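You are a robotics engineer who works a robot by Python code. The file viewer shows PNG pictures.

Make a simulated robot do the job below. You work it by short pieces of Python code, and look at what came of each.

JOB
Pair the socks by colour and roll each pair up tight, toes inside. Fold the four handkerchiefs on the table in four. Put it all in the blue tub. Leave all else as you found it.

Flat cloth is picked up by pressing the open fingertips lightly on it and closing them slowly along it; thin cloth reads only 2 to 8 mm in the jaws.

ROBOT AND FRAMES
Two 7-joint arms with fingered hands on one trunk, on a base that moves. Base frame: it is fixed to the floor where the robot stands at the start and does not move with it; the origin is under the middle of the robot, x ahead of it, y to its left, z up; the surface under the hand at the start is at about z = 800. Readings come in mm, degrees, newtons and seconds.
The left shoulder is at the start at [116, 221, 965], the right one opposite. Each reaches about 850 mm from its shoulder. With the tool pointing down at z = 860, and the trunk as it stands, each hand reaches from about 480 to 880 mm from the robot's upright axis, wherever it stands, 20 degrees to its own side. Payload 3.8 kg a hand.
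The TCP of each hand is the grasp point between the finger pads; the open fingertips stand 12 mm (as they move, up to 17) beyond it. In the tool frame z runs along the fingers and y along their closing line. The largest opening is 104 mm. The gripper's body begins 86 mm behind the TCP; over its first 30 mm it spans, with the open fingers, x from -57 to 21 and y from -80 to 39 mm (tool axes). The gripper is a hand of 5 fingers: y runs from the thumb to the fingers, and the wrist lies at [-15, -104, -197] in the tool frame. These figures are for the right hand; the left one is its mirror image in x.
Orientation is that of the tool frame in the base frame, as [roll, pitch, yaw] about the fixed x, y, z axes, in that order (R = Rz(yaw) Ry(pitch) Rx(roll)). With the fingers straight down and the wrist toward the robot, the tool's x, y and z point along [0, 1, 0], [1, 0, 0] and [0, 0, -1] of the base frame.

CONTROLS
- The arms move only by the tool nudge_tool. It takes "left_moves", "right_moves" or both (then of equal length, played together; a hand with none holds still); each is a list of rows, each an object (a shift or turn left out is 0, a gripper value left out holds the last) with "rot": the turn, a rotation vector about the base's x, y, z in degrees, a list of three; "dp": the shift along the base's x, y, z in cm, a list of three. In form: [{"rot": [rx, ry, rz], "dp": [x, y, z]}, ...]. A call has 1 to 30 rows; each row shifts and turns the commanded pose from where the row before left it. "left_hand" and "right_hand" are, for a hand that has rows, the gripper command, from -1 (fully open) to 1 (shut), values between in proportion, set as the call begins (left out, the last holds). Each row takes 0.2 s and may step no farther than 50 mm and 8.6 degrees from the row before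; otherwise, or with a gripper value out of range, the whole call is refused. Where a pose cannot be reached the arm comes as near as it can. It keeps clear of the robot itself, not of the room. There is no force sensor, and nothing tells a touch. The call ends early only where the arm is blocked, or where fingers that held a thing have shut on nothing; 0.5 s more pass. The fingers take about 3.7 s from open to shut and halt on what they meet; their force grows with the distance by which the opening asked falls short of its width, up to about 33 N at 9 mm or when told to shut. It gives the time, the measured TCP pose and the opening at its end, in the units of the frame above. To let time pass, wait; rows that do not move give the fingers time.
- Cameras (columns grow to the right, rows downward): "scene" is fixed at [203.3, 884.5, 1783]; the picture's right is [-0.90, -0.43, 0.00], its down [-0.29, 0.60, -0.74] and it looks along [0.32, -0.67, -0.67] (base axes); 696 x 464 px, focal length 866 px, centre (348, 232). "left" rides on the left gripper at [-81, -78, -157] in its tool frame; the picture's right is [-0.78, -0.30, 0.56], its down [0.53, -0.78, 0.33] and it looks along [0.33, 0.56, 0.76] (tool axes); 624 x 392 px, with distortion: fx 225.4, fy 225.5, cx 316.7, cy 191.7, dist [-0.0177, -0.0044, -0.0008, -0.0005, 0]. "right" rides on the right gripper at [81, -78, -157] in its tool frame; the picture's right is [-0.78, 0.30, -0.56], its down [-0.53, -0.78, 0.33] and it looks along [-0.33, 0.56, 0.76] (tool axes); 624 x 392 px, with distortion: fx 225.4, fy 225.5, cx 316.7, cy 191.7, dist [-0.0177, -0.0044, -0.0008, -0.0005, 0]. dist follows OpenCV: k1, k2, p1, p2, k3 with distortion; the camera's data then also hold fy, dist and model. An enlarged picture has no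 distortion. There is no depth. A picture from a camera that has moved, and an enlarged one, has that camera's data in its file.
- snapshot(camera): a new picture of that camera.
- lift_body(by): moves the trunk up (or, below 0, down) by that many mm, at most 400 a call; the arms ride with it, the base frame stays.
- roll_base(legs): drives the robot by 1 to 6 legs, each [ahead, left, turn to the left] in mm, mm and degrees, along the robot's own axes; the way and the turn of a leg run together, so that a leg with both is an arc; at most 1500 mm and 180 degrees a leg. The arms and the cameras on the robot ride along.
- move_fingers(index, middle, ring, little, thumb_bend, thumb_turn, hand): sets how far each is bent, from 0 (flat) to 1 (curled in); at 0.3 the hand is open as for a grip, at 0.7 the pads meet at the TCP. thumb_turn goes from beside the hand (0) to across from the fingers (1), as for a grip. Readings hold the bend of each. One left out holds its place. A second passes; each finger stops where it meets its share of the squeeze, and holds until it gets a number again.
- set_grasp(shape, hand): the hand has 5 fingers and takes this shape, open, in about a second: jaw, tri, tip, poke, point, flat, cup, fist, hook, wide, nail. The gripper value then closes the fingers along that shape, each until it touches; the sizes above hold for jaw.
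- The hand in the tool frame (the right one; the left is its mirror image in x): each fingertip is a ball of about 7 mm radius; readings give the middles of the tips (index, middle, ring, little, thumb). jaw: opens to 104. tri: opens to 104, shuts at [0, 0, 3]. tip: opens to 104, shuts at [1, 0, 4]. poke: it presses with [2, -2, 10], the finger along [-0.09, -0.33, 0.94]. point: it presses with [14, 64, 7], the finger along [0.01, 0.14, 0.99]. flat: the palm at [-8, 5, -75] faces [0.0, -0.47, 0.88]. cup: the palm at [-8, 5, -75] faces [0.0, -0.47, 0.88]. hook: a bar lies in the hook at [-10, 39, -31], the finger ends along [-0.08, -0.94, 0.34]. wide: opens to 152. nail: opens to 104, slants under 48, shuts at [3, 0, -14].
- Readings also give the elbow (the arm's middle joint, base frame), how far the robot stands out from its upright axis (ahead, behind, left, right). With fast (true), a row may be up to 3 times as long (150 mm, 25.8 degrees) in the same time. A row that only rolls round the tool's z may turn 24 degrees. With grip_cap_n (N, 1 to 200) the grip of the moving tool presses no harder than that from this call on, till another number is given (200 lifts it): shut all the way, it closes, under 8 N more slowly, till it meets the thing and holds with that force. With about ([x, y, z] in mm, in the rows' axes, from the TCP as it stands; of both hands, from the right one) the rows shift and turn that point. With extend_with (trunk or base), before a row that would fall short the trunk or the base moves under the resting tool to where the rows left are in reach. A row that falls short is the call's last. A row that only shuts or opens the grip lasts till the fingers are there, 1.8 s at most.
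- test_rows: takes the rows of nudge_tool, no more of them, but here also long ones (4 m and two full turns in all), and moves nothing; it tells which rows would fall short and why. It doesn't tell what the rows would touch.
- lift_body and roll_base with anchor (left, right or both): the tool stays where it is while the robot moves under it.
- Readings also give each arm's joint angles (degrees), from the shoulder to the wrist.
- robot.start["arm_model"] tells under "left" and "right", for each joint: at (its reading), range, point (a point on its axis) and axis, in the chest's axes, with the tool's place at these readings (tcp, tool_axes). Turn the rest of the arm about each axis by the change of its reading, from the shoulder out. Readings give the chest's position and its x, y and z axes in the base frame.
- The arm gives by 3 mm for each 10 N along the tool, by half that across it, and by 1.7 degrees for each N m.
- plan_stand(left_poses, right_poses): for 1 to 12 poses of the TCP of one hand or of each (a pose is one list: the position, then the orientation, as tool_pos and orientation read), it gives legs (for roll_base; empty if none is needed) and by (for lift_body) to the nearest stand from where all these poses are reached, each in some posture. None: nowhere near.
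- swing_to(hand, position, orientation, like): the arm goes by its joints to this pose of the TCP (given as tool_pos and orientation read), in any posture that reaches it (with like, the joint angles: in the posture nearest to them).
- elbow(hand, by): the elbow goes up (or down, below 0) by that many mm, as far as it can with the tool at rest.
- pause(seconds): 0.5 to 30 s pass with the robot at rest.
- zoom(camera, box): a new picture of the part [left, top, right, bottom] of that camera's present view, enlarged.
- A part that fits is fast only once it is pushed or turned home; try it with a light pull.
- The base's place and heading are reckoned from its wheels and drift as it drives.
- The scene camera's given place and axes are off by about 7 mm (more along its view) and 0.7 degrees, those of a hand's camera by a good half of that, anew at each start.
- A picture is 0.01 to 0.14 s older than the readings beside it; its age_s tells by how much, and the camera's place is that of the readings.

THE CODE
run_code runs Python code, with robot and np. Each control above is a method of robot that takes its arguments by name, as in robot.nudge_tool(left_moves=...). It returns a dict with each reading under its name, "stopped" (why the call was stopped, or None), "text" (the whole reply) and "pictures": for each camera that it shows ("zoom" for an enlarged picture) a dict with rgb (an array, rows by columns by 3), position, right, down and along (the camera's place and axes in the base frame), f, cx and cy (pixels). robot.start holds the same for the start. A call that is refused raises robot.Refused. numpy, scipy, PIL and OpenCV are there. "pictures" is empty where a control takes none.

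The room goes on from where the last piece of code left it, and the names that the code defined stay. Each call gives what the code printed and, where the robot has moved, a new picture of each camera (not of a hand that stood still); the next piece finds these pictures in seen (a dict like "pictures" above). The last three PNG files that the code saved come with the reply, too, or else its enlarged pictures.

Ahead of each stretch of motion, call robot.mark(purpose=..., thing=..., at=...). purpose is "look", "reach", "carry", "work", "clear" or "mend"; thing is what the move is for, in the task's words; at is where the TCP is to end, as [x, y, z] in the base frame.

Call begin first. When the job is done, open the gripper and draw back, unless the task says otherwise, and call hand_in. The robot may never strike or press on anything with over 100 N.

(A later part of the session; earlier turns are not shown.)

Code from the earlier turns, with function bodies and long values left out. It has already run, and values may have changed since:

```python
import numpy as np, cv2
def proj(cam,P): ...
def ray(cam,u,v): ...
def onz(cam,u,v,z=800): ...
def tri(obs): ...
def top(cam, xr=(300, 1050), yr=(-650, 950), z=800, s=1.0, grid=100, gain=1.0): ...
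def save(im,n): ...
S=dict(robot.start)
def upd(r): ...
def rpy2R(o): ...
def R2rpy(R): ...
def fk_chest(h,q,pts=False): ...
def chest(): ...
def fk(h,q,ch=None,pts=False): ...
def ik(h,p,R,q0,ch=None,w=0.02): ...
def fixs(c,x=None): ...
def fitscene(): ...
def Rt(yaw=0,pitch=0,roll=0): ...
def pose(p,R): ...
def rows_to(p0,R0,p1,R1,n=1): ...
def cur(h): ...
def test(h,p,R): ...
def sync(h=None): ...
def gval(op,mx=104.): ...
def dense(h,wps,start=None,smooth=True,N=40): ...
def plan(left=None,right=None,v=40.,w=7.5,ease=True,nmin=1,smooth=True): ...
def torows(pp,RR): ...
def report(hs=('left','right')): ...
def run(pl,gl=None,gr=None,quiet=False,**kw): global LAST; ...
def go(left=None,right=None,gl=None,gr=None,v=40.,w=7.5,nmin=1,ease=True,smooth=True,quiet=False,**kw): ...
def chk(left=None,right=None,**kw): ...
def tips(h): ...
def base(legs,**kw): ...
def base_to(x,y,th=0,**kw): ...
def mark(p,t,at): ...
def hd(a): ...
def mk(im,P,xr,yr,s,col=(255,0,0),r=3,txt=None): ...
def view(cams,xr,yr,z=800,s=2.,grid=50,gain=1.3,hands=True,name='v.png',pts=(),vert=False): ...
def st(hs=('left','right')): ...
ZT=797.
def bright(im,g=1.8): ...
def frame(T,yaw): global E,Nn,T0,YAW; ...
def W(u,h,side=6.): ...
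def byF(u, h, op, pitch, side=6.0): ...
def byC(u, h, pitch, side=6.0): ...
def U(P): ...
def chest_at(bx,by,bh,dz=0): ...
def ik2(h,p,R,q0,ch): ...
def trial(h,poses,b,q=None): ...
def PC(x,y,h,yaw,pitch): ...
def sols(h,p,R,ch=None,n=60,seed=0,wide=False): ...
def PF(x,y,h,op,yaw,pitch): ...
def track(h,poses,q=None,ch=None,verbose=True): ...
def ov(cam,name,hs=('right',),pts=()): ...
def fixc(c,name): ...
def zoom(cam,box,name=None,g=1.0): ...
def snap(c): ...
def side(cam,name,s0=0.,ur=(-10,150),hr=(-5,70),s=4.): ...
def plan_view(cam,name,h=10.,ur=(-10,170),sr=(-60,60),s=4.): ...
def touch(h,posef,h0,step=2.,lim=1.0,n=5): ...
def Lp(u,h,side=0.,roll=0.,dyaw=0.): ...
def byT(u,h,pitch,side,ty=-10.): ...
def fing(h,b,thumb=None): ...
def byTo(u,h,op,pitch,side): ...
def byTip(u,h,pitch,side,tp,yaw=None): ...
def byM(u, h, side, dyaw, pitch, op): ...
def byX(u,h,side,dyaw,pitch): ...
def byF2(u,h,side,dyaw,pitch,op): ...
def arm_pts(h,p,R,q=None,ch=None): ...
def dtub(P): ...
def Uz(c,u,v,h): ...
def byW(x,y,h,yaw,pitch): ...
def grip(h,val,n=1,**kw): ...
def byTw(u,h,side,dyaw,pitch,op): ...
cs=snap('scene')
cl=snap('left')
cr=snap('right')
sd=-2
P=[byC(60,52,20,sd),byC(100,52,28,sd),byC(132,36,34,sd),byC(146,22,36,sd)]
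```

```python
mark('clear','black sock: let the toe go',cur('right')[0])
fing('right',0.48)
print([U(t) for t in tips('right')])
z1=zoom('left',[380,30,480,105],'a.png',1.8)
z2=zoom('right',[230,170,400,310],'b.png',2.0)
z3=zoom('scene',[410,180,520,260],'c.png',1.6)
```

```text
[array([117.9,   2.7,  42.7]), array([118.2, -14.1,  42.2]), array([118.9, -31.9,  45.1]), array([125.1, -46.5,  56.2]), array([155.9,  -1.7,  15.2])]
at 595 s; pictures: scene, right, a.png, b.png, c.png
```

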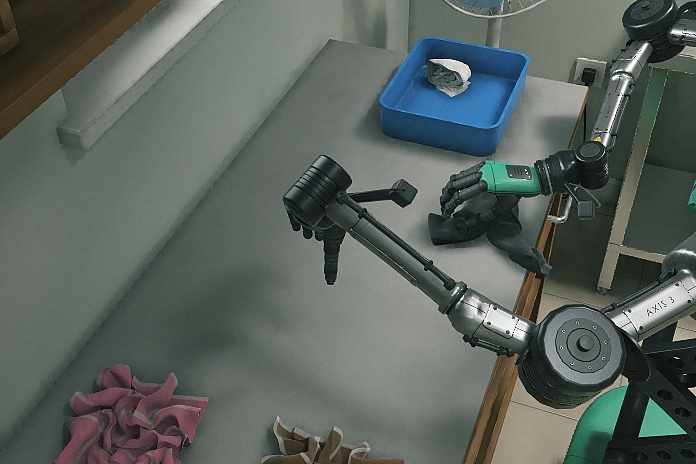

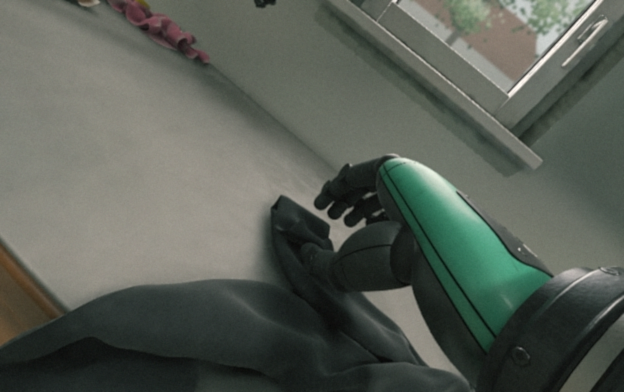

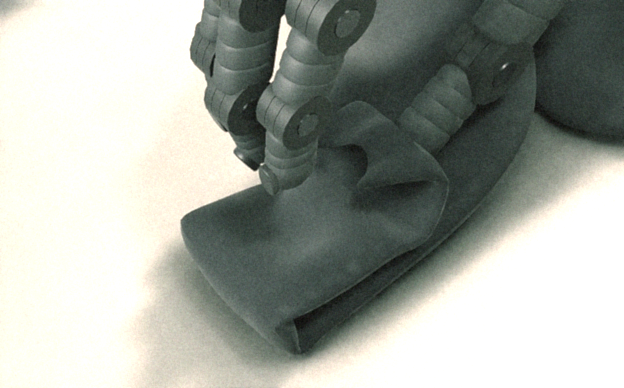

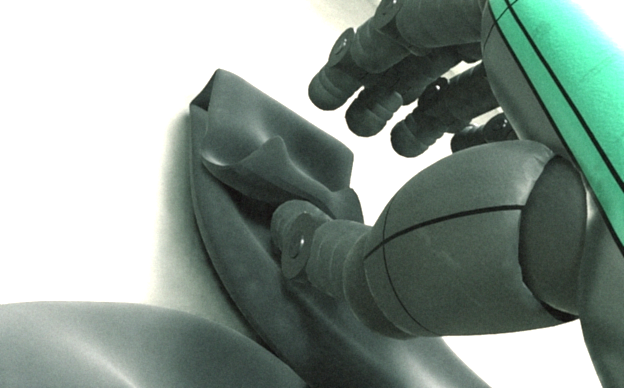

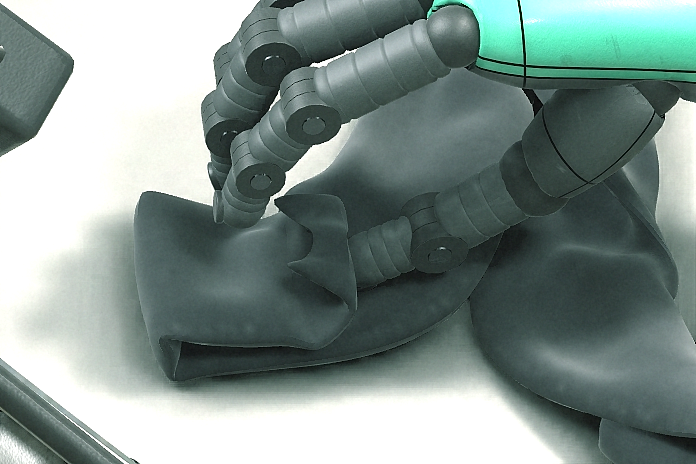

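```python
for nm,a,b in [('fold corner +s',(z1,293,322),(z3,170,342)),('fold corner -s',(z1,182,222),(z3,140,195)),('tip +s',(z1,360,188),(z3,289,263)),('apex +s',(z1,447,182),(z3,356,305)),('apex -s',(z1,362,102),(z3,340,197)),('tip -s',(z3,276,199),(z1,322,128))]:
    r=tri([a,b]); print(nm,r, U(r[0]) if isinstance(r,tuple) else U(r))
i1=plan_view(z3,None,h=10,ur=(40,200),sr=(-70,60)); i2=plan_view(z1,None,h=10,ur=(40,200),sr=(-70,60))
save(bright(np.concatenate([i1,i2],1),1.6),'a.png')
```

```text
fold corner +s (array([ 547.22045251, -115.17671383,  829.88473103]), [np.float64(0.8730532814524805), np.float64(0.8730532814523807)]) [92.1 50.1 32.9]
fold corner -s (array([ 575.93734723, -160.95423395,  836.92308683]), [np.float64(0.23019619015860543), np.float64(0.2301961901584469)]) [87.3 -3.7 39.9]
tip +s (array([ 528.04249191, -154.65521492,  833.25210362]), [np.float64(0.9355011638903907), np.float64(0.9355011638905047)]) [127.1  23.6  36.3]
apex +s (array([ 507.43432566, -155.1663821 ,  824.52552655]), [np.float64(1.1382770513840874), np.float64(1.1382770513839853)]) [145.7  32.5  27.5]
apex -s (array([ 527.15634911, -196.01081452,  825.54999668]), [np.float64(1.2287708678480584), np.float64(1.2287708678481561)]) [146.7 -12.8  28.5]
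tip -s (array([ 534.96139359, -160.01217886,  851.83506214]), [np.float64(0.15409196491489552), np.float64(0.15409196491510863)]) [123.4  15.7  54.8]
at 595 s; pictures: a.png
```

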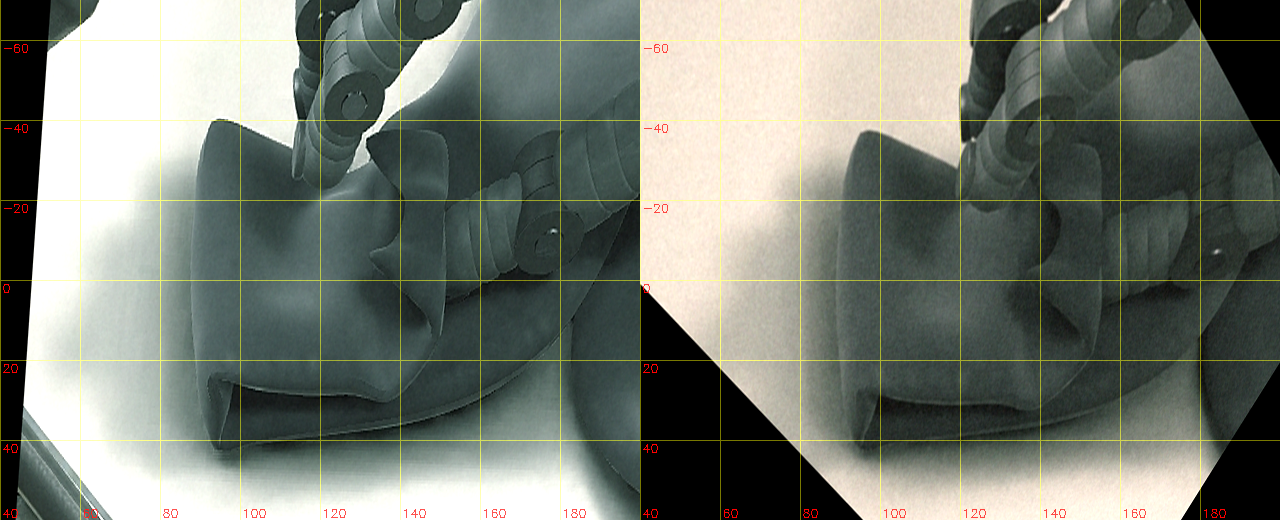

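```python
p,R=cur('right'); TT=(tips('right')-p)@R; print(np.round(TT,1))
tp=TT[1]
def thumb_at(pose): return U(pose[0]+pose[1]@TT[4])
sd=4
P=[byTip(116,30,14,1,tp),byTip(114,20,-6,sd,tp),byTip(113,13.5,-14,sd,tp)]
P2=[byTip(85,13.5,-16,sd,tp),byTip(62,13,-18,sd,tp)]
for q in P+P2: print(thumb_at(q))
chk(None,P+P2)
mark('work','black sock: shorten the first fold',P2[-1][0])
go(right=P,v=14,w=6)
go(right=P2,v=10)
print([U(t) for t in tips('right')])
z1=zoom('left',[360,30,480,120],'a.png',1.8)
z2=zoom('right',[230,170,400,310],'b.png',2.0)
z3=zoom('scene',[390,180,510,260],'c.png',1.6)
```

```text
[[  5.9  35.9   3.5]
 [-10.9  35.3   3.7]
 [-28.7  36.4   0.9]
 [-43.3  37.9 -11.8]
 [  1.5 -11.1   3.5]]
[161.1   2.5  19. ]
[160.1   5.5  25. ]
[158.    5.5  24.9]
[129.5   5.5  26.5]
[106.1   5.5  27.5]
9 rows: every row is in reach
right fingertips at the last pose, as now bent (base frame): [[593.0, -138.0, 809.0], [599.0, -154.0, 809.0], [609.0, -168.0, 812.0], [621.0, -179.0, 823.0], [555.0, -163.0, 824.0]]
right: tcp [ 519.9 -182.3  822.2] err [ 0.1 -1.4 -0.4] rot [-0.2 -0.1 -0.1] open 31.6 elbow [ 383. -530. 1093.] q [100  22 -99 100  68 -67  57]
right: tcp [ 565.9 -159.   823.3] err [-0.1 -1.7 -1.1] rot [-0.   0.  -0.2] open 31.4 elbow [ 392. -482. 1086.] q [ 99  12 -97  81  75 -69  45]
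[array([62.2,  8.3, 11.9]), array([62. , -8.9, 11.8]), array([ 61.1, -26.3,  14.2]), array([ 55.8, -40.9,  25.8]), array([106.1,   3.2,  26.9])]
at 599 s; pictures: scene, right, a.png, b.png, c.png
```

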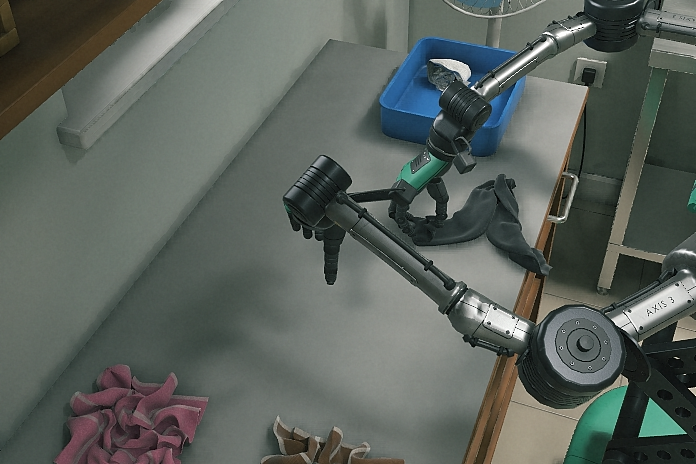

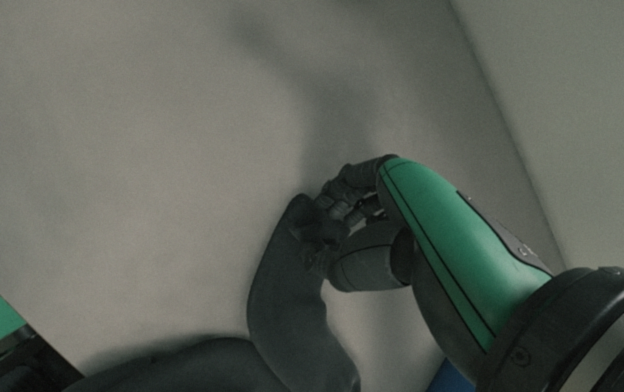

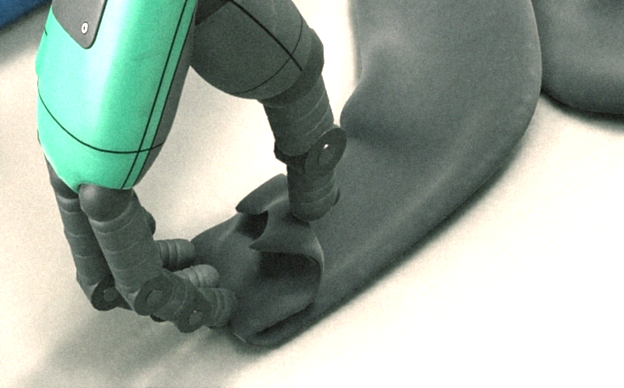

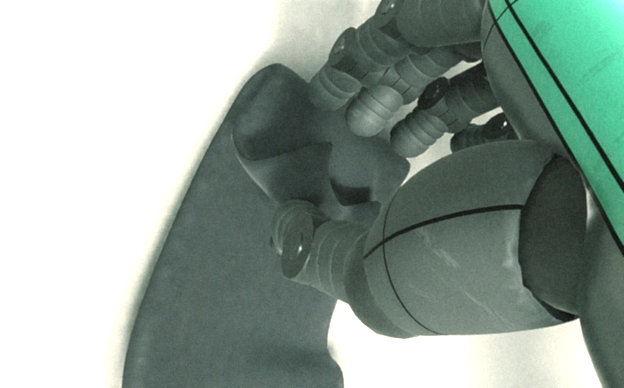

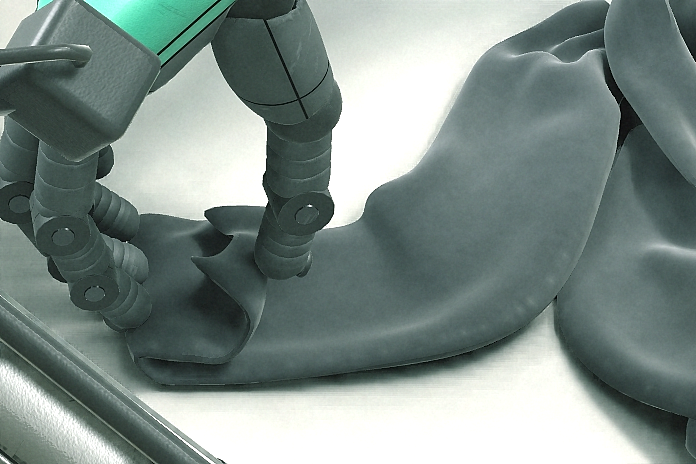

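```python
mark('work','black sock: press the first fold',byTip(67,10,-14,sd,tp)[0])
go(right=[byTip(67,11.5,-16,sd,tp),byTip(68,9.5,-14,sd,tp)],v=4)
print([U(t) for t in tips('right')])
P=[byTip(66,30,-12,sd,tp),byTip(70,70,-4,sd,tp)]
mark('clear','black sock A',P[-1][0])
go(right=P,v=20)
z1=zoom('left',[360,30,480,120],'a.png',1.8)
z3=zoom('scene',[480,160,580,290],'b.png',1.8)
z4=zoom('left',[450,0,610,100],'c.png',1.8)
```

```text
right: tcp [ 559.9 -162.1  818.4] err [ 0.  -1.6 -0.2] rot [-0.1  0.  -0.2] open 31.6 elbow [ 390. -498. 1089.] q [100  15 -99  87  71 -65  50]
[array([68.1,  8.3,  9.2]), array([67.9, -8.9,  9.2]), array([ 67.1, -26.3,  11.7]), array([ 62.6, -40.9,  23.7]), array([112.8,   3.2,  21.2])]
right: tcp [ 556.1 -163.7  872.9] err [-0.6 -1.6 -0.3] rot [ 0.2 -0.4 -0.2] open 31.6 elbow [ 382. -531. 1113.] q [104  22 -97 100  64 -64  59]
at 602 s; pictures: scene, right, a.png, b.png, c.png
```

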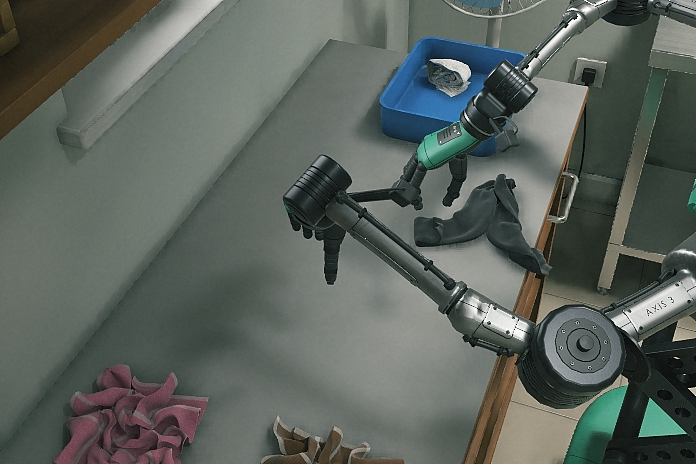

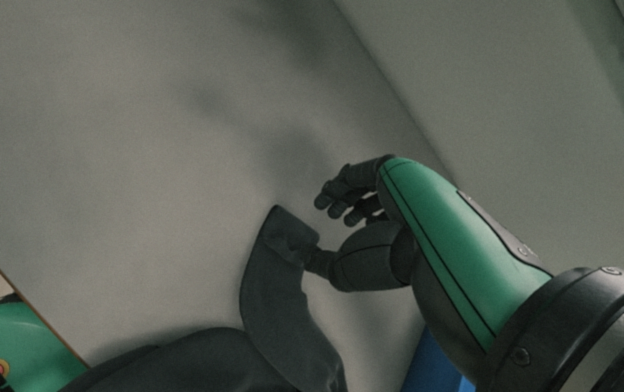

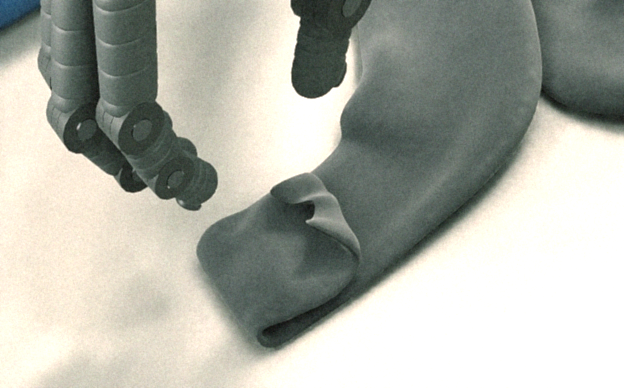

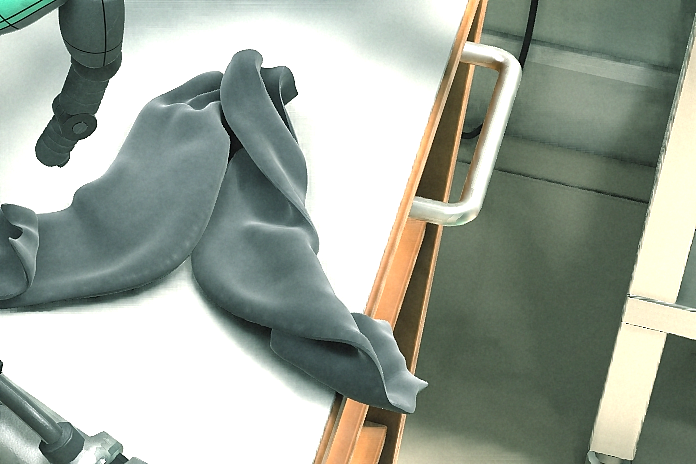

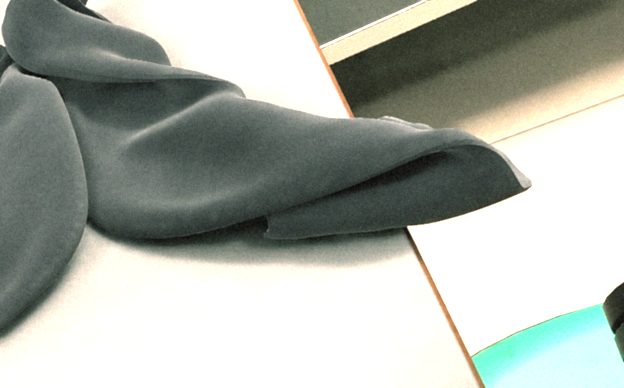

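```python
z3=zoom('scene',[490,225,565,285],'a.png',1.8)
z4=zoom('left',[510,15,600,75],'b.png',1.8)
z5=zoom('scene',[470,165,540,225],'c.png',1.8)
```

```text
at 602 s; pictures: a.png, b.png, c.png
```

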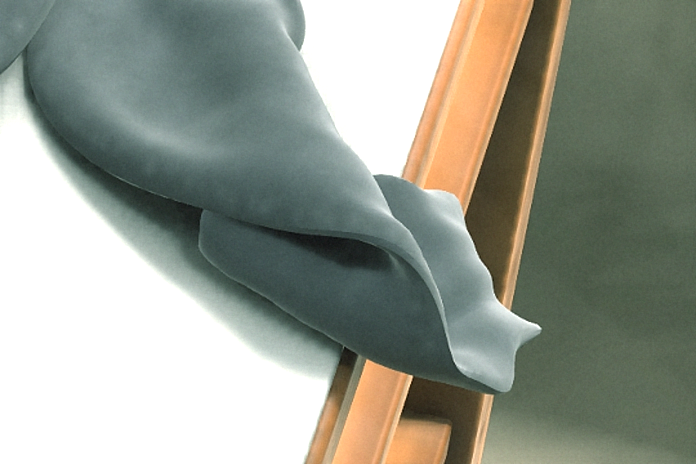

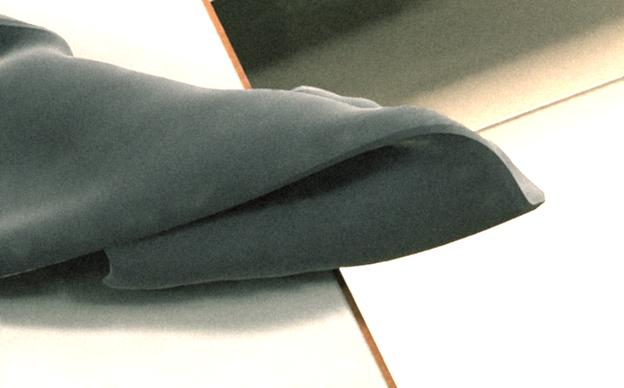

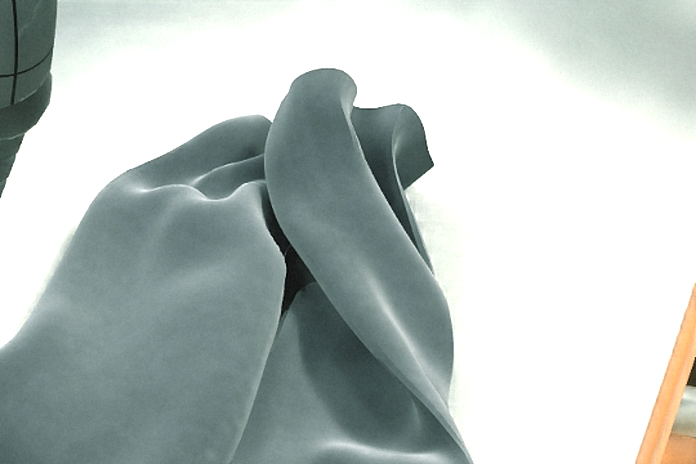

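```python
zs=zoom('scene',[410,160,570,290]); zl=zoom('left',[440,0,610,105])
view([zs,zl],(350,620),(-380,-90),z=808,s=3,grid=20,gain=1.7,hands=False,name='a.png')
for nm,a,b in [('fold corner',(z3,505,388),(z4,543,203)),('under tip',(z3,200,245),(z4,105,283)),('edge top',(z3,380,240),(z4,410,137))]:
    print(nm,tri([a,b]))
print(cl['position'],cs['position'])
```

```text
fold corner (array([ 363.70523438, -150.17213687,  791.46857758]), [np.float64(1.3672016585346303), np.float64(1.367201658534654)])
under tip (array([ 431.8773214 , -152.68973895,  803.43313189]), [np.float64(0.6469866187556322), np.float64(0.6469866187555225)])
edge top (array([ 392.95172985, -140.72974676,  830.47351498]), [np.float64(1.1686452234452225), np.float64(1.1686452234453002)])
[ 505.41642  137.25532 1115.94792] [ 213.4770326   876.92414928 1782.67720461]
at 602 s; pictures: a.png
```

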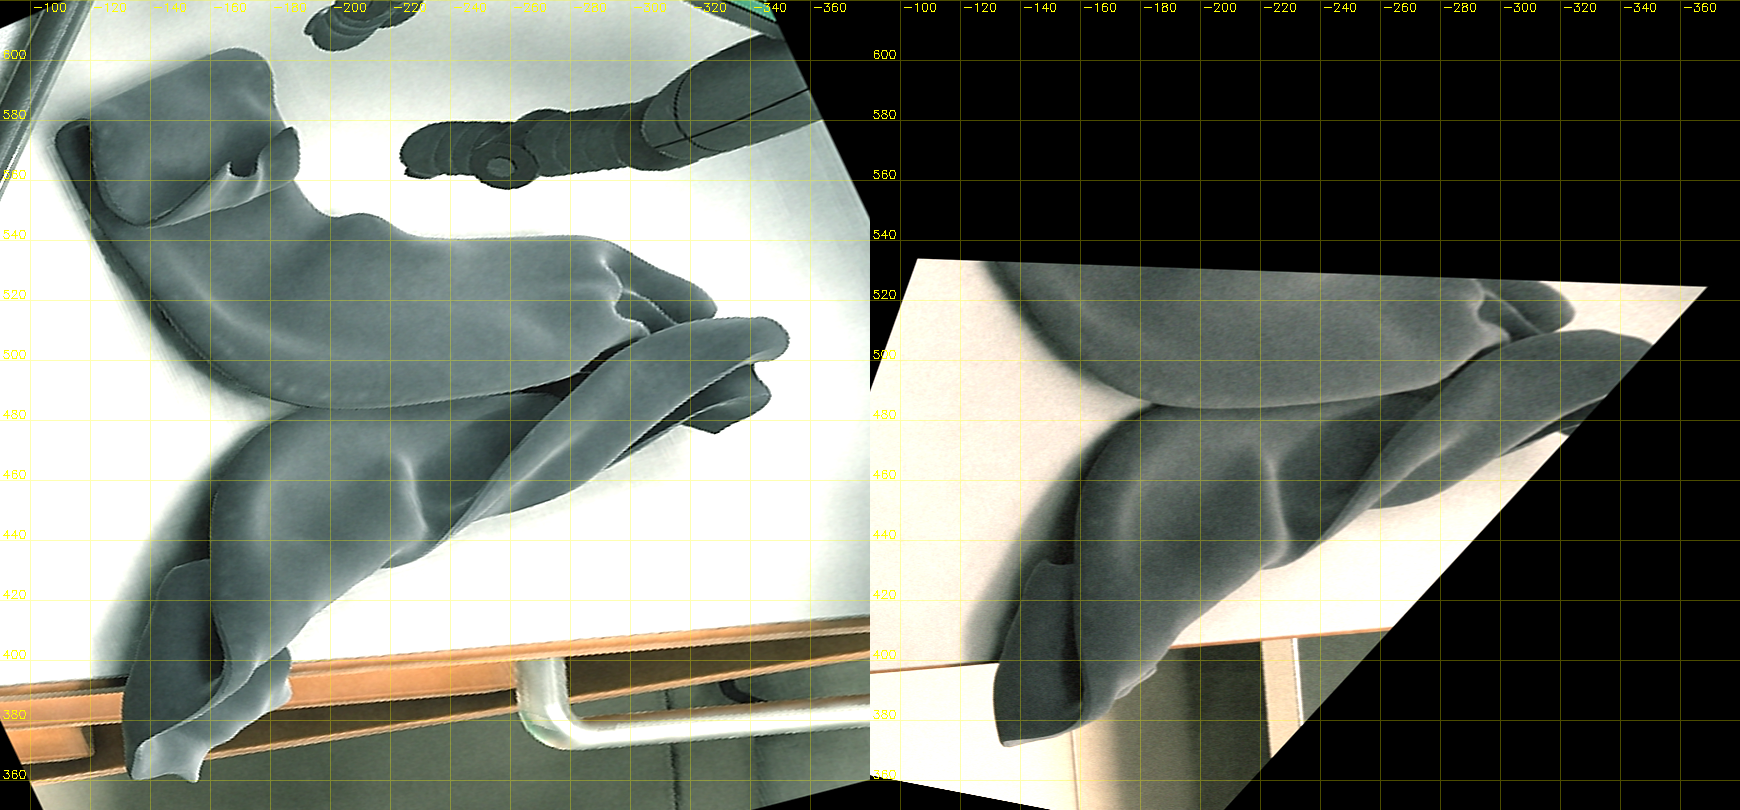

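```python
for bx in (-60,-110,-160):
    for ys in (-14,-28):
        poses=[byW(480,-160,90,10,5),byW(400,-160,70,ys,15),byW(385,-160,10,ys,22),byW(450,-200,300,ys,0),byW(500,-300,270,27,0),byW(550,-220,140,27,0),byW(590,-150,25,27,-10)]
        trial('right',poses,(bx,-230,0))
for bx in (-110,):
    poses=[byW(480,-60,120,-45,5),byW(400,-160,70,-28,15),byW(385,-160,10,-28,22),byW(450,-200,300,-28,0),byW(500,-300,270,27,0),byW(550,-220,140,27,0),byW(590,-150,25,27,-10)]
    trial('left',poses,(bx,-230,0))
```

```text
(-60, -230, 0)
   e0 q[102  50 -74  81] el[ 293 -516 1110]
   e0 q[112  55 -93 128] el[ 291 -431 1178]
   e0 q[110  44 -99 137] el[ 296 -399 1131]
   e0 q[ 94  89 -91  89] el[ 239 -500 1273]
   e0 q[ 99  89 -71  34] el[ 227 -621 1190]
   e0 q[ 88  73 -61  40] el[ 280 -554 1132]
   e0 q[ 49  75 -60  25] el[ 298 -420 1068]
(-60, -230, 0)
   e0 q[102  50 -74  81] el[ 293 -516 1110]
   e0 q[103  68 -97 137] el[ 282 -391 1190]
   e0 q[ 101   57 -104  144] el[ 287 -362 1134]
   e0 q[ 88  95 -94 100] el[ 230 -471 1291]
   e0 q[ 99  90 -70  34] el[ 225 -621 1196]
   e0 q[ 88  74 -60  40] el[ 279 -554 1136]
   e0 q[ 49  75 -60  25] el[ 299 -420 1069]
(-110, -230, 0)
   e0 q[ 91  51 -70  73] el[ 246 -503 1103]
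   e0 q[104  49 -91 118] el[ 247 -446 1149]
   e0 q[104  37 -96 127] el[ 250 -423 1106]
   e0 q[ 83  85 -89  82] el[ 204 -484 1256]
   e0 q[ 86  89 -70  26] el[ 198 -595 1184]
   e0 q[ 73  77 -59  30] el[ 241 -523 1125]
   e8 q[ 12  82 -56   3] el[ 226 -332 1071]
(-110, -230, 0)
   e0 q[ 91  51 -70  73] el[ 246 -503 1103]
   e0 q[ 95  62 -95 128] el[ 240 -402 1168]
   e0 q[  94   51 -101  136] el[ 243 -378 1118]
   e0 q[ 77  91 -93  92] el[ 195 -453 1274]
   e0 q[ 86  91 -68  26] el[ 195 -595 1191]
   e0 q[ 73  78 -58  30] el[ 240 -522 1129]
   e8 q[ 12  83 -56   3] el[ 226 -332 1071]
(-160, -230, 0)
   e0 q[ 78  53 -65  65] el[ 200 -481 1099]
   e0 q[ 95  44 -89 109] el[ 201 -452 1120]
   e0 q[ 95  30 -93 117] el[ 200 -439 1075]
   e0 q[ 69  80 -89  73] el[ 169 -460 1234]
   e0 q[ 71  88 -70  18] el[ 169 -560 1175]
   e0 q[ 53  80 -58  17] el[ 200 -476 1116]
   e41 q[ 11  82 -49   2] el[ 178 -338 1068]
(-160, -230, 0)
   e0 q[ 78  53 -65  65] el[ 200 -481 1099]
   e0 q[ 85  55 -94 119] el[ 196 -407 1140]
   e0 q[ 85  44 -98 126] el[ 196 -390 1093]
   e0 q[ 62  86 -92  84] el[ 160 -428 1250]
   e0 q[ 71  91 -68  18] el[ 166 -560 1184]
   e0 q[ 53  82 -57  17] el[ 199 -476 1121]
   e41 q[ 11  84 -49   2] el[ 178 -338 1068]
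(-110, -230, 0)
   e0 q[ 99  81 -64  -7] el[ 139  214 1028]
   e0 q[127  34 -62  42] el[113 206 969]
   e0 q[128  14 -49  49] el[ 70 216 944]
   e0 q[ 92  76 -87  33] el[ 221  115 1144]
   e0 q[ 55  81 -93  85] el[ 217  -64 1223]
   e0 q[ 66  69 -82  88] el[ 245    2 1159]
   e0 q[ 47  67 -72  71] el[ 249   11 1081]
at 602 s; pictures: none, as the robot has not moved
```

```python
pre=byW(395,-158,75,-16,14)
mark('reach','black sock B: folded toe',pre[0])
base([[-100.,0.,0.]])
chk(None,[pre])
go(right=[pre],gr=gval(84),v=30)
z1=zoom('right',[200,150,420,330],'a.png',2.0)
z2=zoom('left',[380,0,560,120],'b.png',1.8)
```

```text
base [-65.7, -230.1, -0.2] None
8 rows: every row is in reach
right fingertips at the last pose, as now bent (base frame): [[430.0, -162.0, 881.0], [425.0, -179.0, 881.0], [420.0, -195.0, 884.0], [414.0, -209.0, 897.0], [385.0, -155.0, 871.0]]
right: tcp [ 393.6 -158.   876.5] err [-0.5 -0.3  0.6] rot [-0.2 -0.2  0.2] open 84.2 elbow [ 292. -451. 1105.] q [ 104    6 -101  110   44 -105  118]
at 605 s; pictures: scene, right, left, a.png, b.png
```

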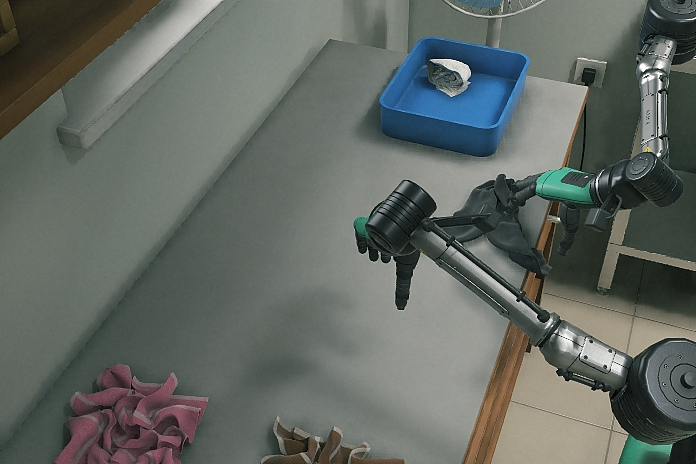

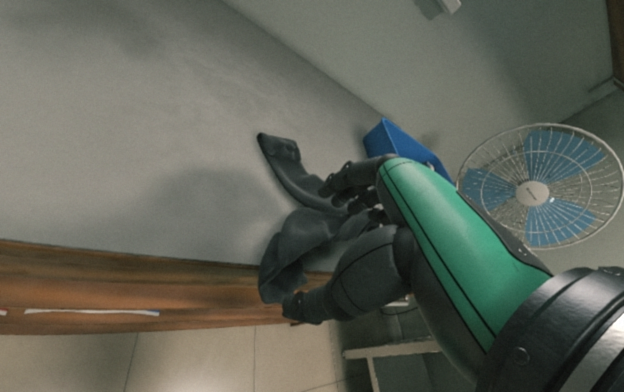

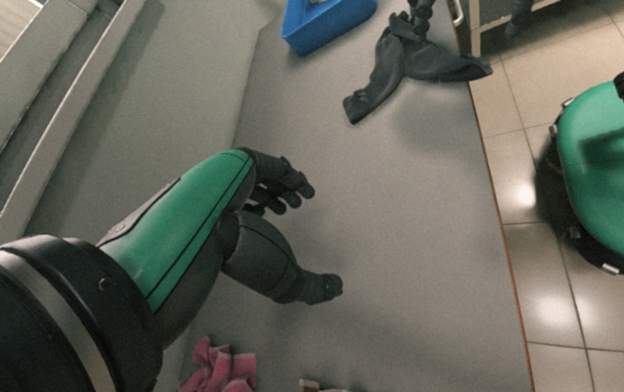

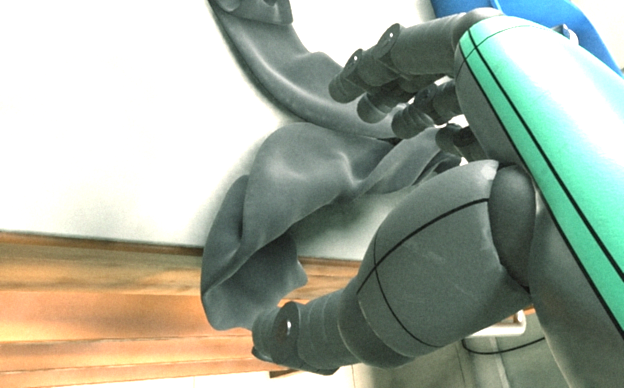

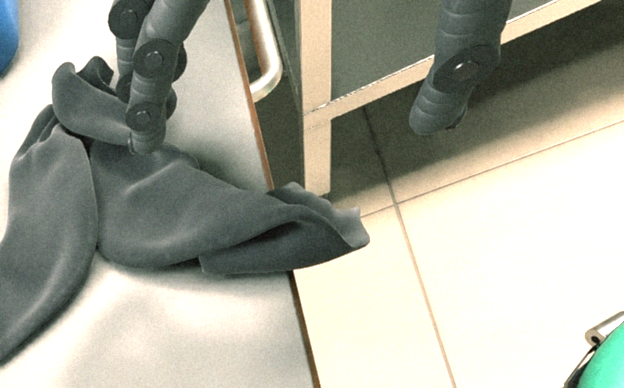

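```python
z1=zoom('right',[245,205,345,315],'a.png',2.2)
z2=zoom('left',[425,40,505,95],'b.png',2.0)
z3=zoom('scene',[490,225,565,285],'c.png',1.8)
```

```text
at 605 s; pictures: a.png, b.png, c.png
```

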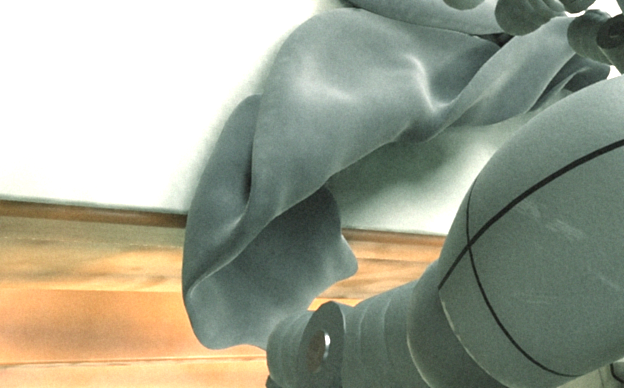

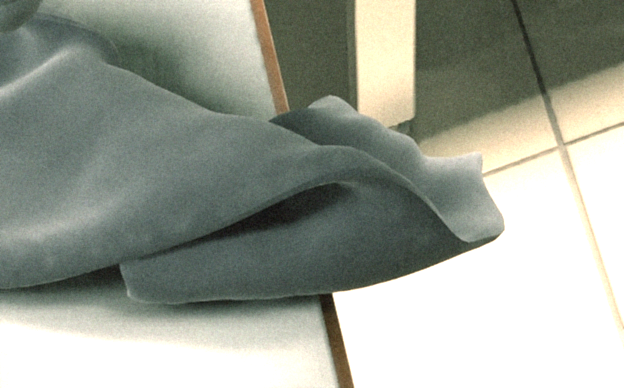

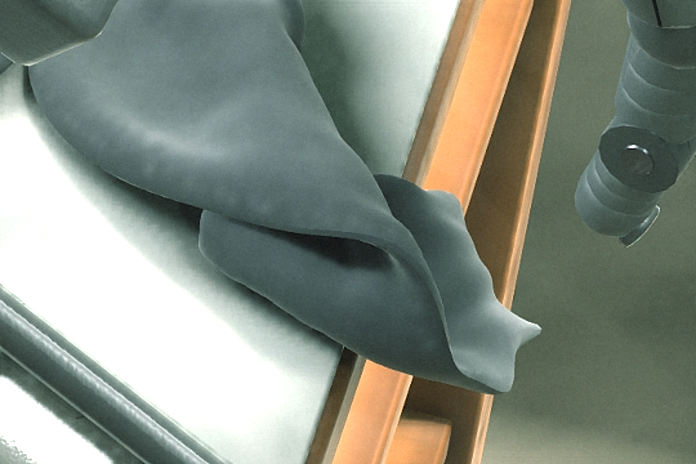

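```python
for nm,L in [('front-left',[(z1,207,346),(z2,503,232),(z3,508,388)]),('ridge start',[(z1,190,297),(z2,465,240),(z3,460,368)]),('tip2',[(z2,482,155),(z3,541,328)]),
             ('right corner',[(z1,356,270),(z2,332,96),(z3,455,195)]),('back corner',[(z1,250,98),(z2,128,297),(z3,200,245)]),('arch',[(z1,247,205),(z2,335,183),(z3,385,248)]),
             ('table edge',[(z1,100,202)])]:
    if len(L)>1:
        r=tri(L); print(nm,np.round(r[0],1),np.round(r[1],1))
    else: print(nm,onz(*L[0],ZT), onz(z1,400,232,ZT), onz(z2,323,296,ZT),onz(z3,345,350,ZT))
```

```text
front-left [ 362.6 -162.   781. ] [1.5 2.9 2.1]
ridge start [ 370.9 -148.   796.7] [1.4 2.5 2. ]
tip2 [ 362.9 -178.7  785. ] [0.7 0.7]
right corner [ 390.1 -217.2  780.2] [2.2 2.9 1.9]
back corner [ 433.1 -161.6  797. ] [4.1 3.5 0.9]
arch [ 391.9 -154.3  816.7] [0.8 2.  2. ]
table edge [ 393.03621498 -120.20262085  797.        ] [ 400.37348875 -227.40367441  797.        ] [ 393.84791222 -141.82254379  797.        ] [ 396.04272839 -142.95299532  797.        ]
at 605 s; pictures: none, as the robot has not moved
```

```python
def byThumb(P,yaw,pitch,tp=(1.5,-11.1,3.5)):
    R=Rt(yaw,pitch); return (np.array(P,float)-R@np.array(tp),R)
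ys=20
poses=[byThumb((345,-200,830),ys,34),byThumb((355,-197,764),ys,40),byThumb((381,-188,764),ys,40),byThumb((386,-186,798),ys,36),byThumb((394,-184,816),ys,26)]
trial('right',poses,(-66,-230,0))
chk(None,poses)
am=robot.start['arm_model']['right']; print([j['range'] for j in am['joints']] if 'joints' in am else am)
for p,R in poses: print(np.round(p+R@np.array([-15,-104,-197])), np.round(p+R@np.array([81,-78,-157])), np.round(p+R@np.array([-11,85,-10])), np.round(p+R@np.array([-11,59,4])))
```

```text
(-66, -230, 0)
   e0 q[136 -15 -83  96] el[ 232 -598 1005]
   e0 q[125 -38 -74  95] el[ 181 -602  930]
   e0 q[121 -37 -68  92] el[ 173 -595  915]
   e0 q[125 -25 -70  82] el[ 178 -595  920]
   e0 q[126  -5 -73  73] el[ 198 -584  933]
11 rows: every row is in reach
right fingertips at the last pose, as now bent (base frame): [[443.0, -162.0, 843.0], [449.0, -178.0, 843.0], [453.0, -194.0, 846.0], [449.0, -211.0, 857.0], [361.0, -198.0, 800.0]]
{'at': [130.83, 47.07, -69.87, 96.8, -101.42, 98.03, -133.25], 'range': [[-66.0, 170.0], [-23.0, 147.0], [-147.0, 147.0], [2.0, 144.0], [-164.0, 164.0], [-115.0, 115.0], [-172.0, 172.0]], 'point': [[39.6, -152.1, 0.1], [39.6, -221.1, 0.1], [84.7, -285.3, 39.2], [198.7, -416.1, 151.2], [239.2, -359.6, 235.3], [290.9, -198.6, 380.7], [338.0, -198.7, 352.3]], 'axis': [[0.0, -1.0, 0.0], [0.6541, 0.0, -0.7564], [0.5152, -0.7322, 0.4455], [-0.8048, -0.2344, 0.5454], [0.2319, 0.7216, 0.6523], [-0.3762, 0.6849, -0.624], [0.8559, -0.001, -0.5172]], 'slides': [False, False, False, False, False, False, False], 'tcp': [461.3, -183.9, 236.5], 'tool_axes': [[0.0007, 1.0, -0.0008], [0.9281, -0.0003, 0.3723], [0.3723, -0.001, -0.9281]]}
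[ 173. -280.  944.] [ 181. -175.  926.] [ 417. -187.  895.] [ 404. -192.  869.]
[ 173. -281.  858.] [ 183. -175.  844.] [ 420. -187.  836.] [ 410. -190.  809.]
[ 199. -272.  858.] [ 209. -166.  844.] [ 446. -178.  836.] [ 436. -181.  809.]
[ 210. -268.  906.] [ 219. -162.  889.] [ 456. -174.  865.] [ 444. -178.  839.]
[ 239. -258.  955.] [ 244. -154.  931.] [ 474. -168.  870.] [ 458. -174.  846.]
at 605 s; pictures: scene
```

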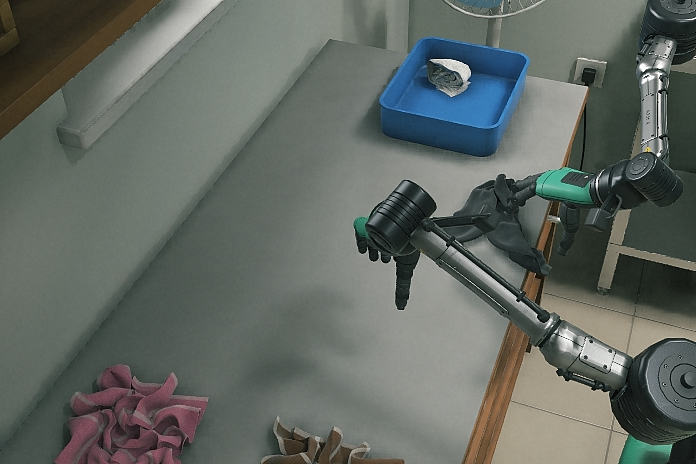

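```python
mark('reach','black sock B: folded toe',poses[2][0])
fing('right',0.1,0.66)
p,R=cur('right'); TT=(tips('right')-p)@R; print(np.round(TT,1))
th=TT[4]
go(right=[byThumb((348,-194,835),8,30,th),byThumb((348,-200,780),ys,40,th)],v=30)
print(np.round(tips('right')))
z1=zoom('right',[230,160,400,310],'a.png',2.2)
z2=zoom('left',[425,20,545,105],'b.png',1.8)
z3=zoom('scene',[490,215,595,295],'c.png',1.8)
```

```text
[[  9.7  85.1 -12.7]
 [-11.4  91.8  -6.8]
 [-31.2  85.3 -13.3]
 [-48.2  64.6 -24.3]
 [  3.7 -14.2   2.3]]
right: tcp [ 356.7 -200.2  791.5] err [-1.4  0.1  0.6] rot [-0.1  0.1 -0.1] open 99.4 elbow [ 283. -518. 1079.] q [ 102   18 -137  129  -16  -92  127]
[[ 407. -172.  856.]
 [ 423. -188.  856.]
 [ 421. -210.  856.]
 [ 406. -234.  859.]
 [ 340. -205.  770.]]
at 609 s; pictures: scene, right, a.png, b.png, c.png
```

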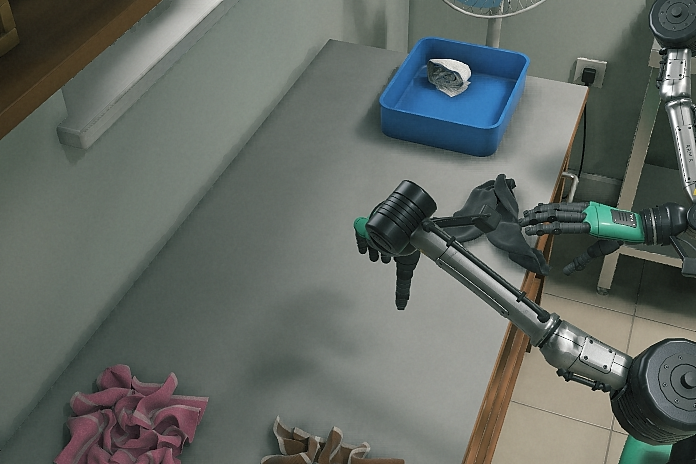

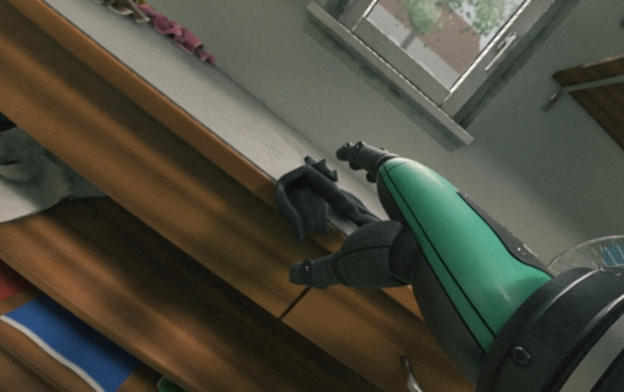

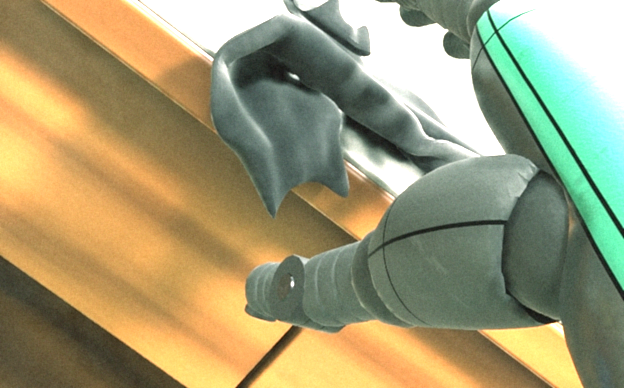

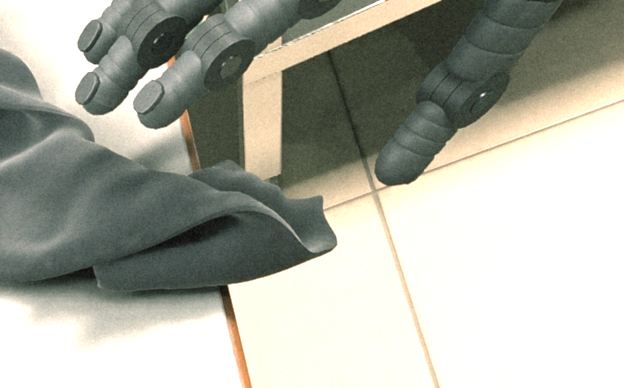

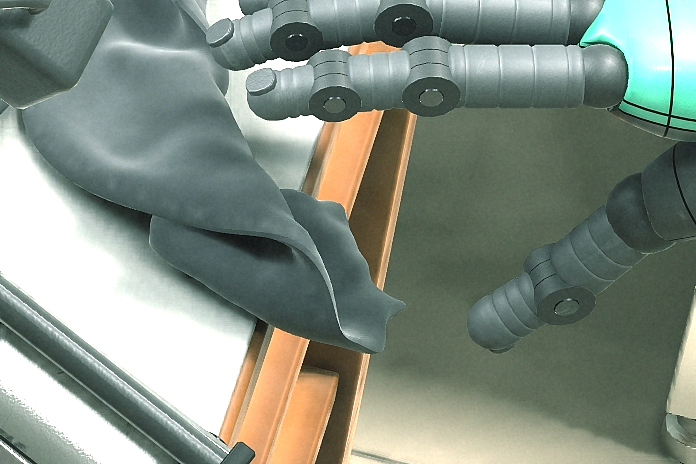

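```python
p,R=cur('right'); TT=(tips('right')-p)@R; print(np.round(TT,1),S['right_bend'])
za=zoom('right',[265,155,345,250],'a.png',2.4)
zb=zoom('scene',[500,235,560,285],'b.png',1.8)
zc=zoom('left',[440,48,500,88],'c.png',2.0)
```

```text
[[  9.7  85.1 -12.7]
 [-11.4  91.8  -6.8]
 [-31.2  85.3 -13.3]
 [-48.8  69.9 -29.4]
 [  1.3 -26.9   5.7]] [0.11, 0.1, 0.1, 0.1, 0.33, 1.0]
at 609 s; pictures: a.png, b.png, c.png
```

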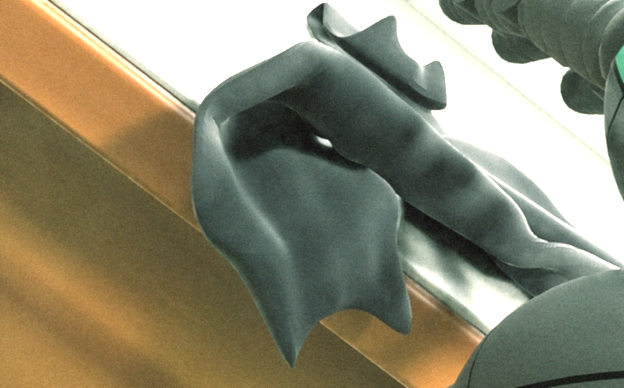

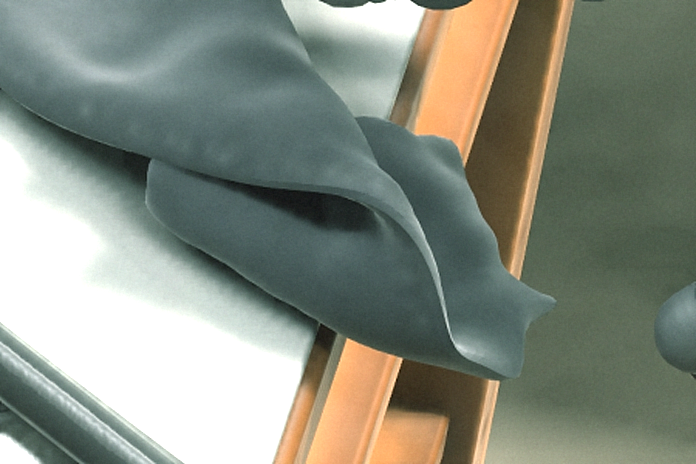

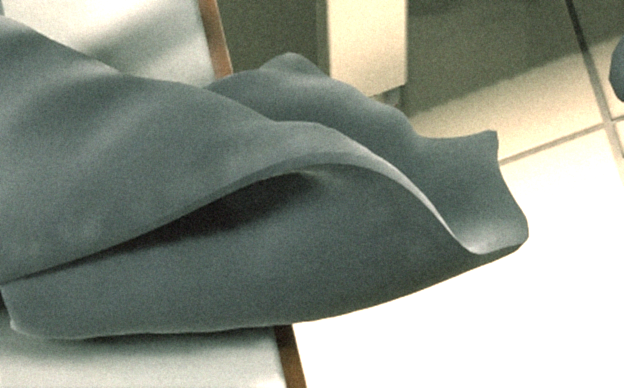

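```python
for nm,L in [('tipL',[(za,293,366),(zb,556,301),(zc,496,131)]),('tipR',[(za,410,332),(zb,450,141),(zc,291,53)]),('left shoulder',[(za,203,235),(zb,517,376),(zc,528,238)]),
             ('right shoulder',[(za,400,200),(zb,365,117),(zc,215,85)]),('notch',[(za,345,309),(zb,490,235),(zc,385,103)])]:
    r=tri(L); print(nm,np.round(r[0],1),np.round(r[1],1))
print(onz(za,100,20,ZT),onz(za,450,305,ZT))
```

```text
tipL [ 363.8 -192.1  773.9] [2.8 0.9 2.5]
tipR [ 390.3 -210.7  787.1] [3.4 1.4 2.8]
left shoulder [ 363.2 -158.9  784.8] [2.7 0.7 2.7]
right shoulder [ 401.8 -188.4  807.7] [4.1 1.9 3.2]
notch [ 378.1 -193.6  785.4] [3.8 2.1 1.8]
[ 403.21952568 -103.53732411  797.        ] [ 404.20978296 -218.62566751  797.        ]
at 609 s; pictures: none, as the robot has not moved
```

```python
path=[byW(378,-198,-14,55,50),byW(387,-185,-4,55,48),byW(400,-190,90,60,20),byW(440,-230,220,90,-15),byW(470,-280,320,140,-28),byW(490,-290,300,190,-30),byW(520,-230,200,200,-30),byW(590,-150,90,207,-30),byW(560,-165,50,207,-35),byW(510,-190,25,207,-37)]
for bx in (-66,-20):
    trial('right',path,(bx,-230,0))
chk(None,path)
```

```text
(-66, -230, 0)
   e0 q[116 -82 -32 141] el[ 177 -658 1000]
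   e0 q[116 -74 -21 130] el[ 158 -658  970]
   e0 q[122  39 -15  64] el[ 222 -620 1181]
   e0 q[ 83 120 -77 -32] el[ 260 -541 1196]
   e0 q[  60  132 -102  -91] el[ 242 -482 1261]
   e0 q[  65  129 -103 -143] el[ 238 -495 1263]
   e0 q[  59  119  -97 -150] el[ 273 -453 1204]
   e20 q[  16   90  -94 -171] el[ 264 -321 1105]
   e0 q[  43   93  -88 -159] el[ 287 -390 1092]
   e0 q[  72   92  -82 -145] el[ 292 -467 1091]
(-20, -230, 0)
   e0 q[123 -80 -35 133] el[ 206 -669  994]
   e0 q[124 -71 -26 122] el[ 190 -668  972]
   e0 q[132  44 -28  50] el[ 254 -653 1117]
   e0 q[ 95 111 -81 -22] el[ 307 -564 1165]
   e0 q[  75  131 -100  -82] el[ 279 -517 1263]
   e0 q[  79  130 -101 -134] el[ 270 -528 1270]
   e0 q[  75  120  -94 -141] el[ 311 -486 1217]
   e0 q[  33  102  -95 -161] el[ 323 -355 1117]
   e0 q[  64   97  -85 -147] el[ 338 -433 1107]
   e0 q[  85   92  -80 -136] el[ 336 -490 1101]
41 rows: right hand would fall short: row 26, 27, 28 (row 26: the arm is stretched; short by 10.0 mm and 0.0 degrees; another posture of the arm reaches the last pose; with extend_with the robot looks for a place from which the rows are in reach)
right fingertips at the last pose, as now bent (base frame): [[445.0, -235.0, 785.0], [433.0, -217.0, 776.0], [425.0, -199.0, 785.0], [420.0, -181.0, 807.0], [531.0, -182.0, 837.0]]
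at 609 s; pictures: scene
```

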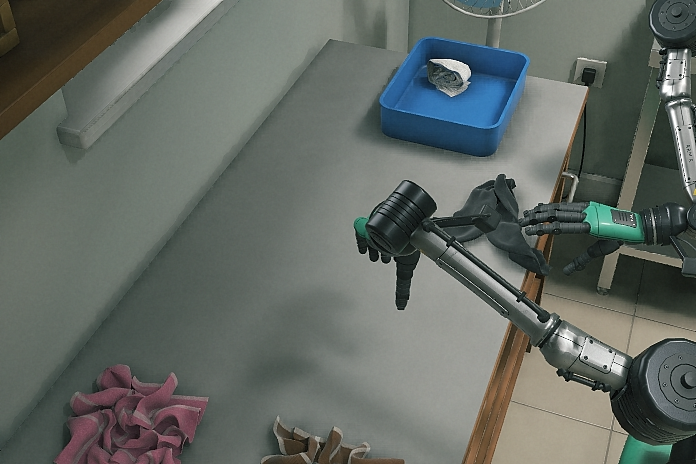

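```python
r=upd(robot.move_fingers(index=0.6,middle=0.6,ring=0.25,little=0.25,thumb_bend=0.55,hand='right'))
p,R=cur('right'); TT=(tips('right')-p)@R; print(np.round(TT,1),S['right_bend'])
th=np.array([1.,-26,4])
go(right=[byThumb((362,-214,764),45,48,th)],v=15,w=6)
p,R=cur('right'); TT=(tips('right')-p)@R; print(np.round(TT,1),S['right_bend']); print(np.round(tips('right')))
za=zoom('right',[250,150,380,270],'a.png',2.4)
zb=zoom('scene',[500,225,580,290],'b.png',1.8)
zc=zoom('left',[440,35,520,90],'c.png',2.0)
```

```text
[[  5.9  29.6   4.3]
 [-11.4  24.4   4.8]
 [-27.9  67.2  -2.8]
 [-43.9  60.  -21.8]
 [  3.2 -29.3   3.9]] [0.52, 0.55, 0.25, 0.25, 0.55, 0.98]
right: tcp [ 371.6 -204.3  786.5] err [-1.3  0.2  0.5] rot [-0.1 -0.1  0.1] open 33.4 elbow [ 240. -611. 1063.] q [  98   38 -139  121  -57  -59  134]
[[  6.2  19.9   4.1]
 [-11.6  19.    3.3]
 [-27.9  67.2  -2.8]
 [-43.9  60.  -21.8]
 [  3.4 -28.1   2.7]] [0.59, 0.62, 0.25, 0.25, 0.5, 0.99]
[[ 379. -188.  799.]
 [ 391. -202.  798.]
 [ 422. -194.  838.]
 [ 420. -218.  846.]
 [ 357. -214.  764.]]
at 612 s; pictures: scene, right, a.png, b.png, c.png
```

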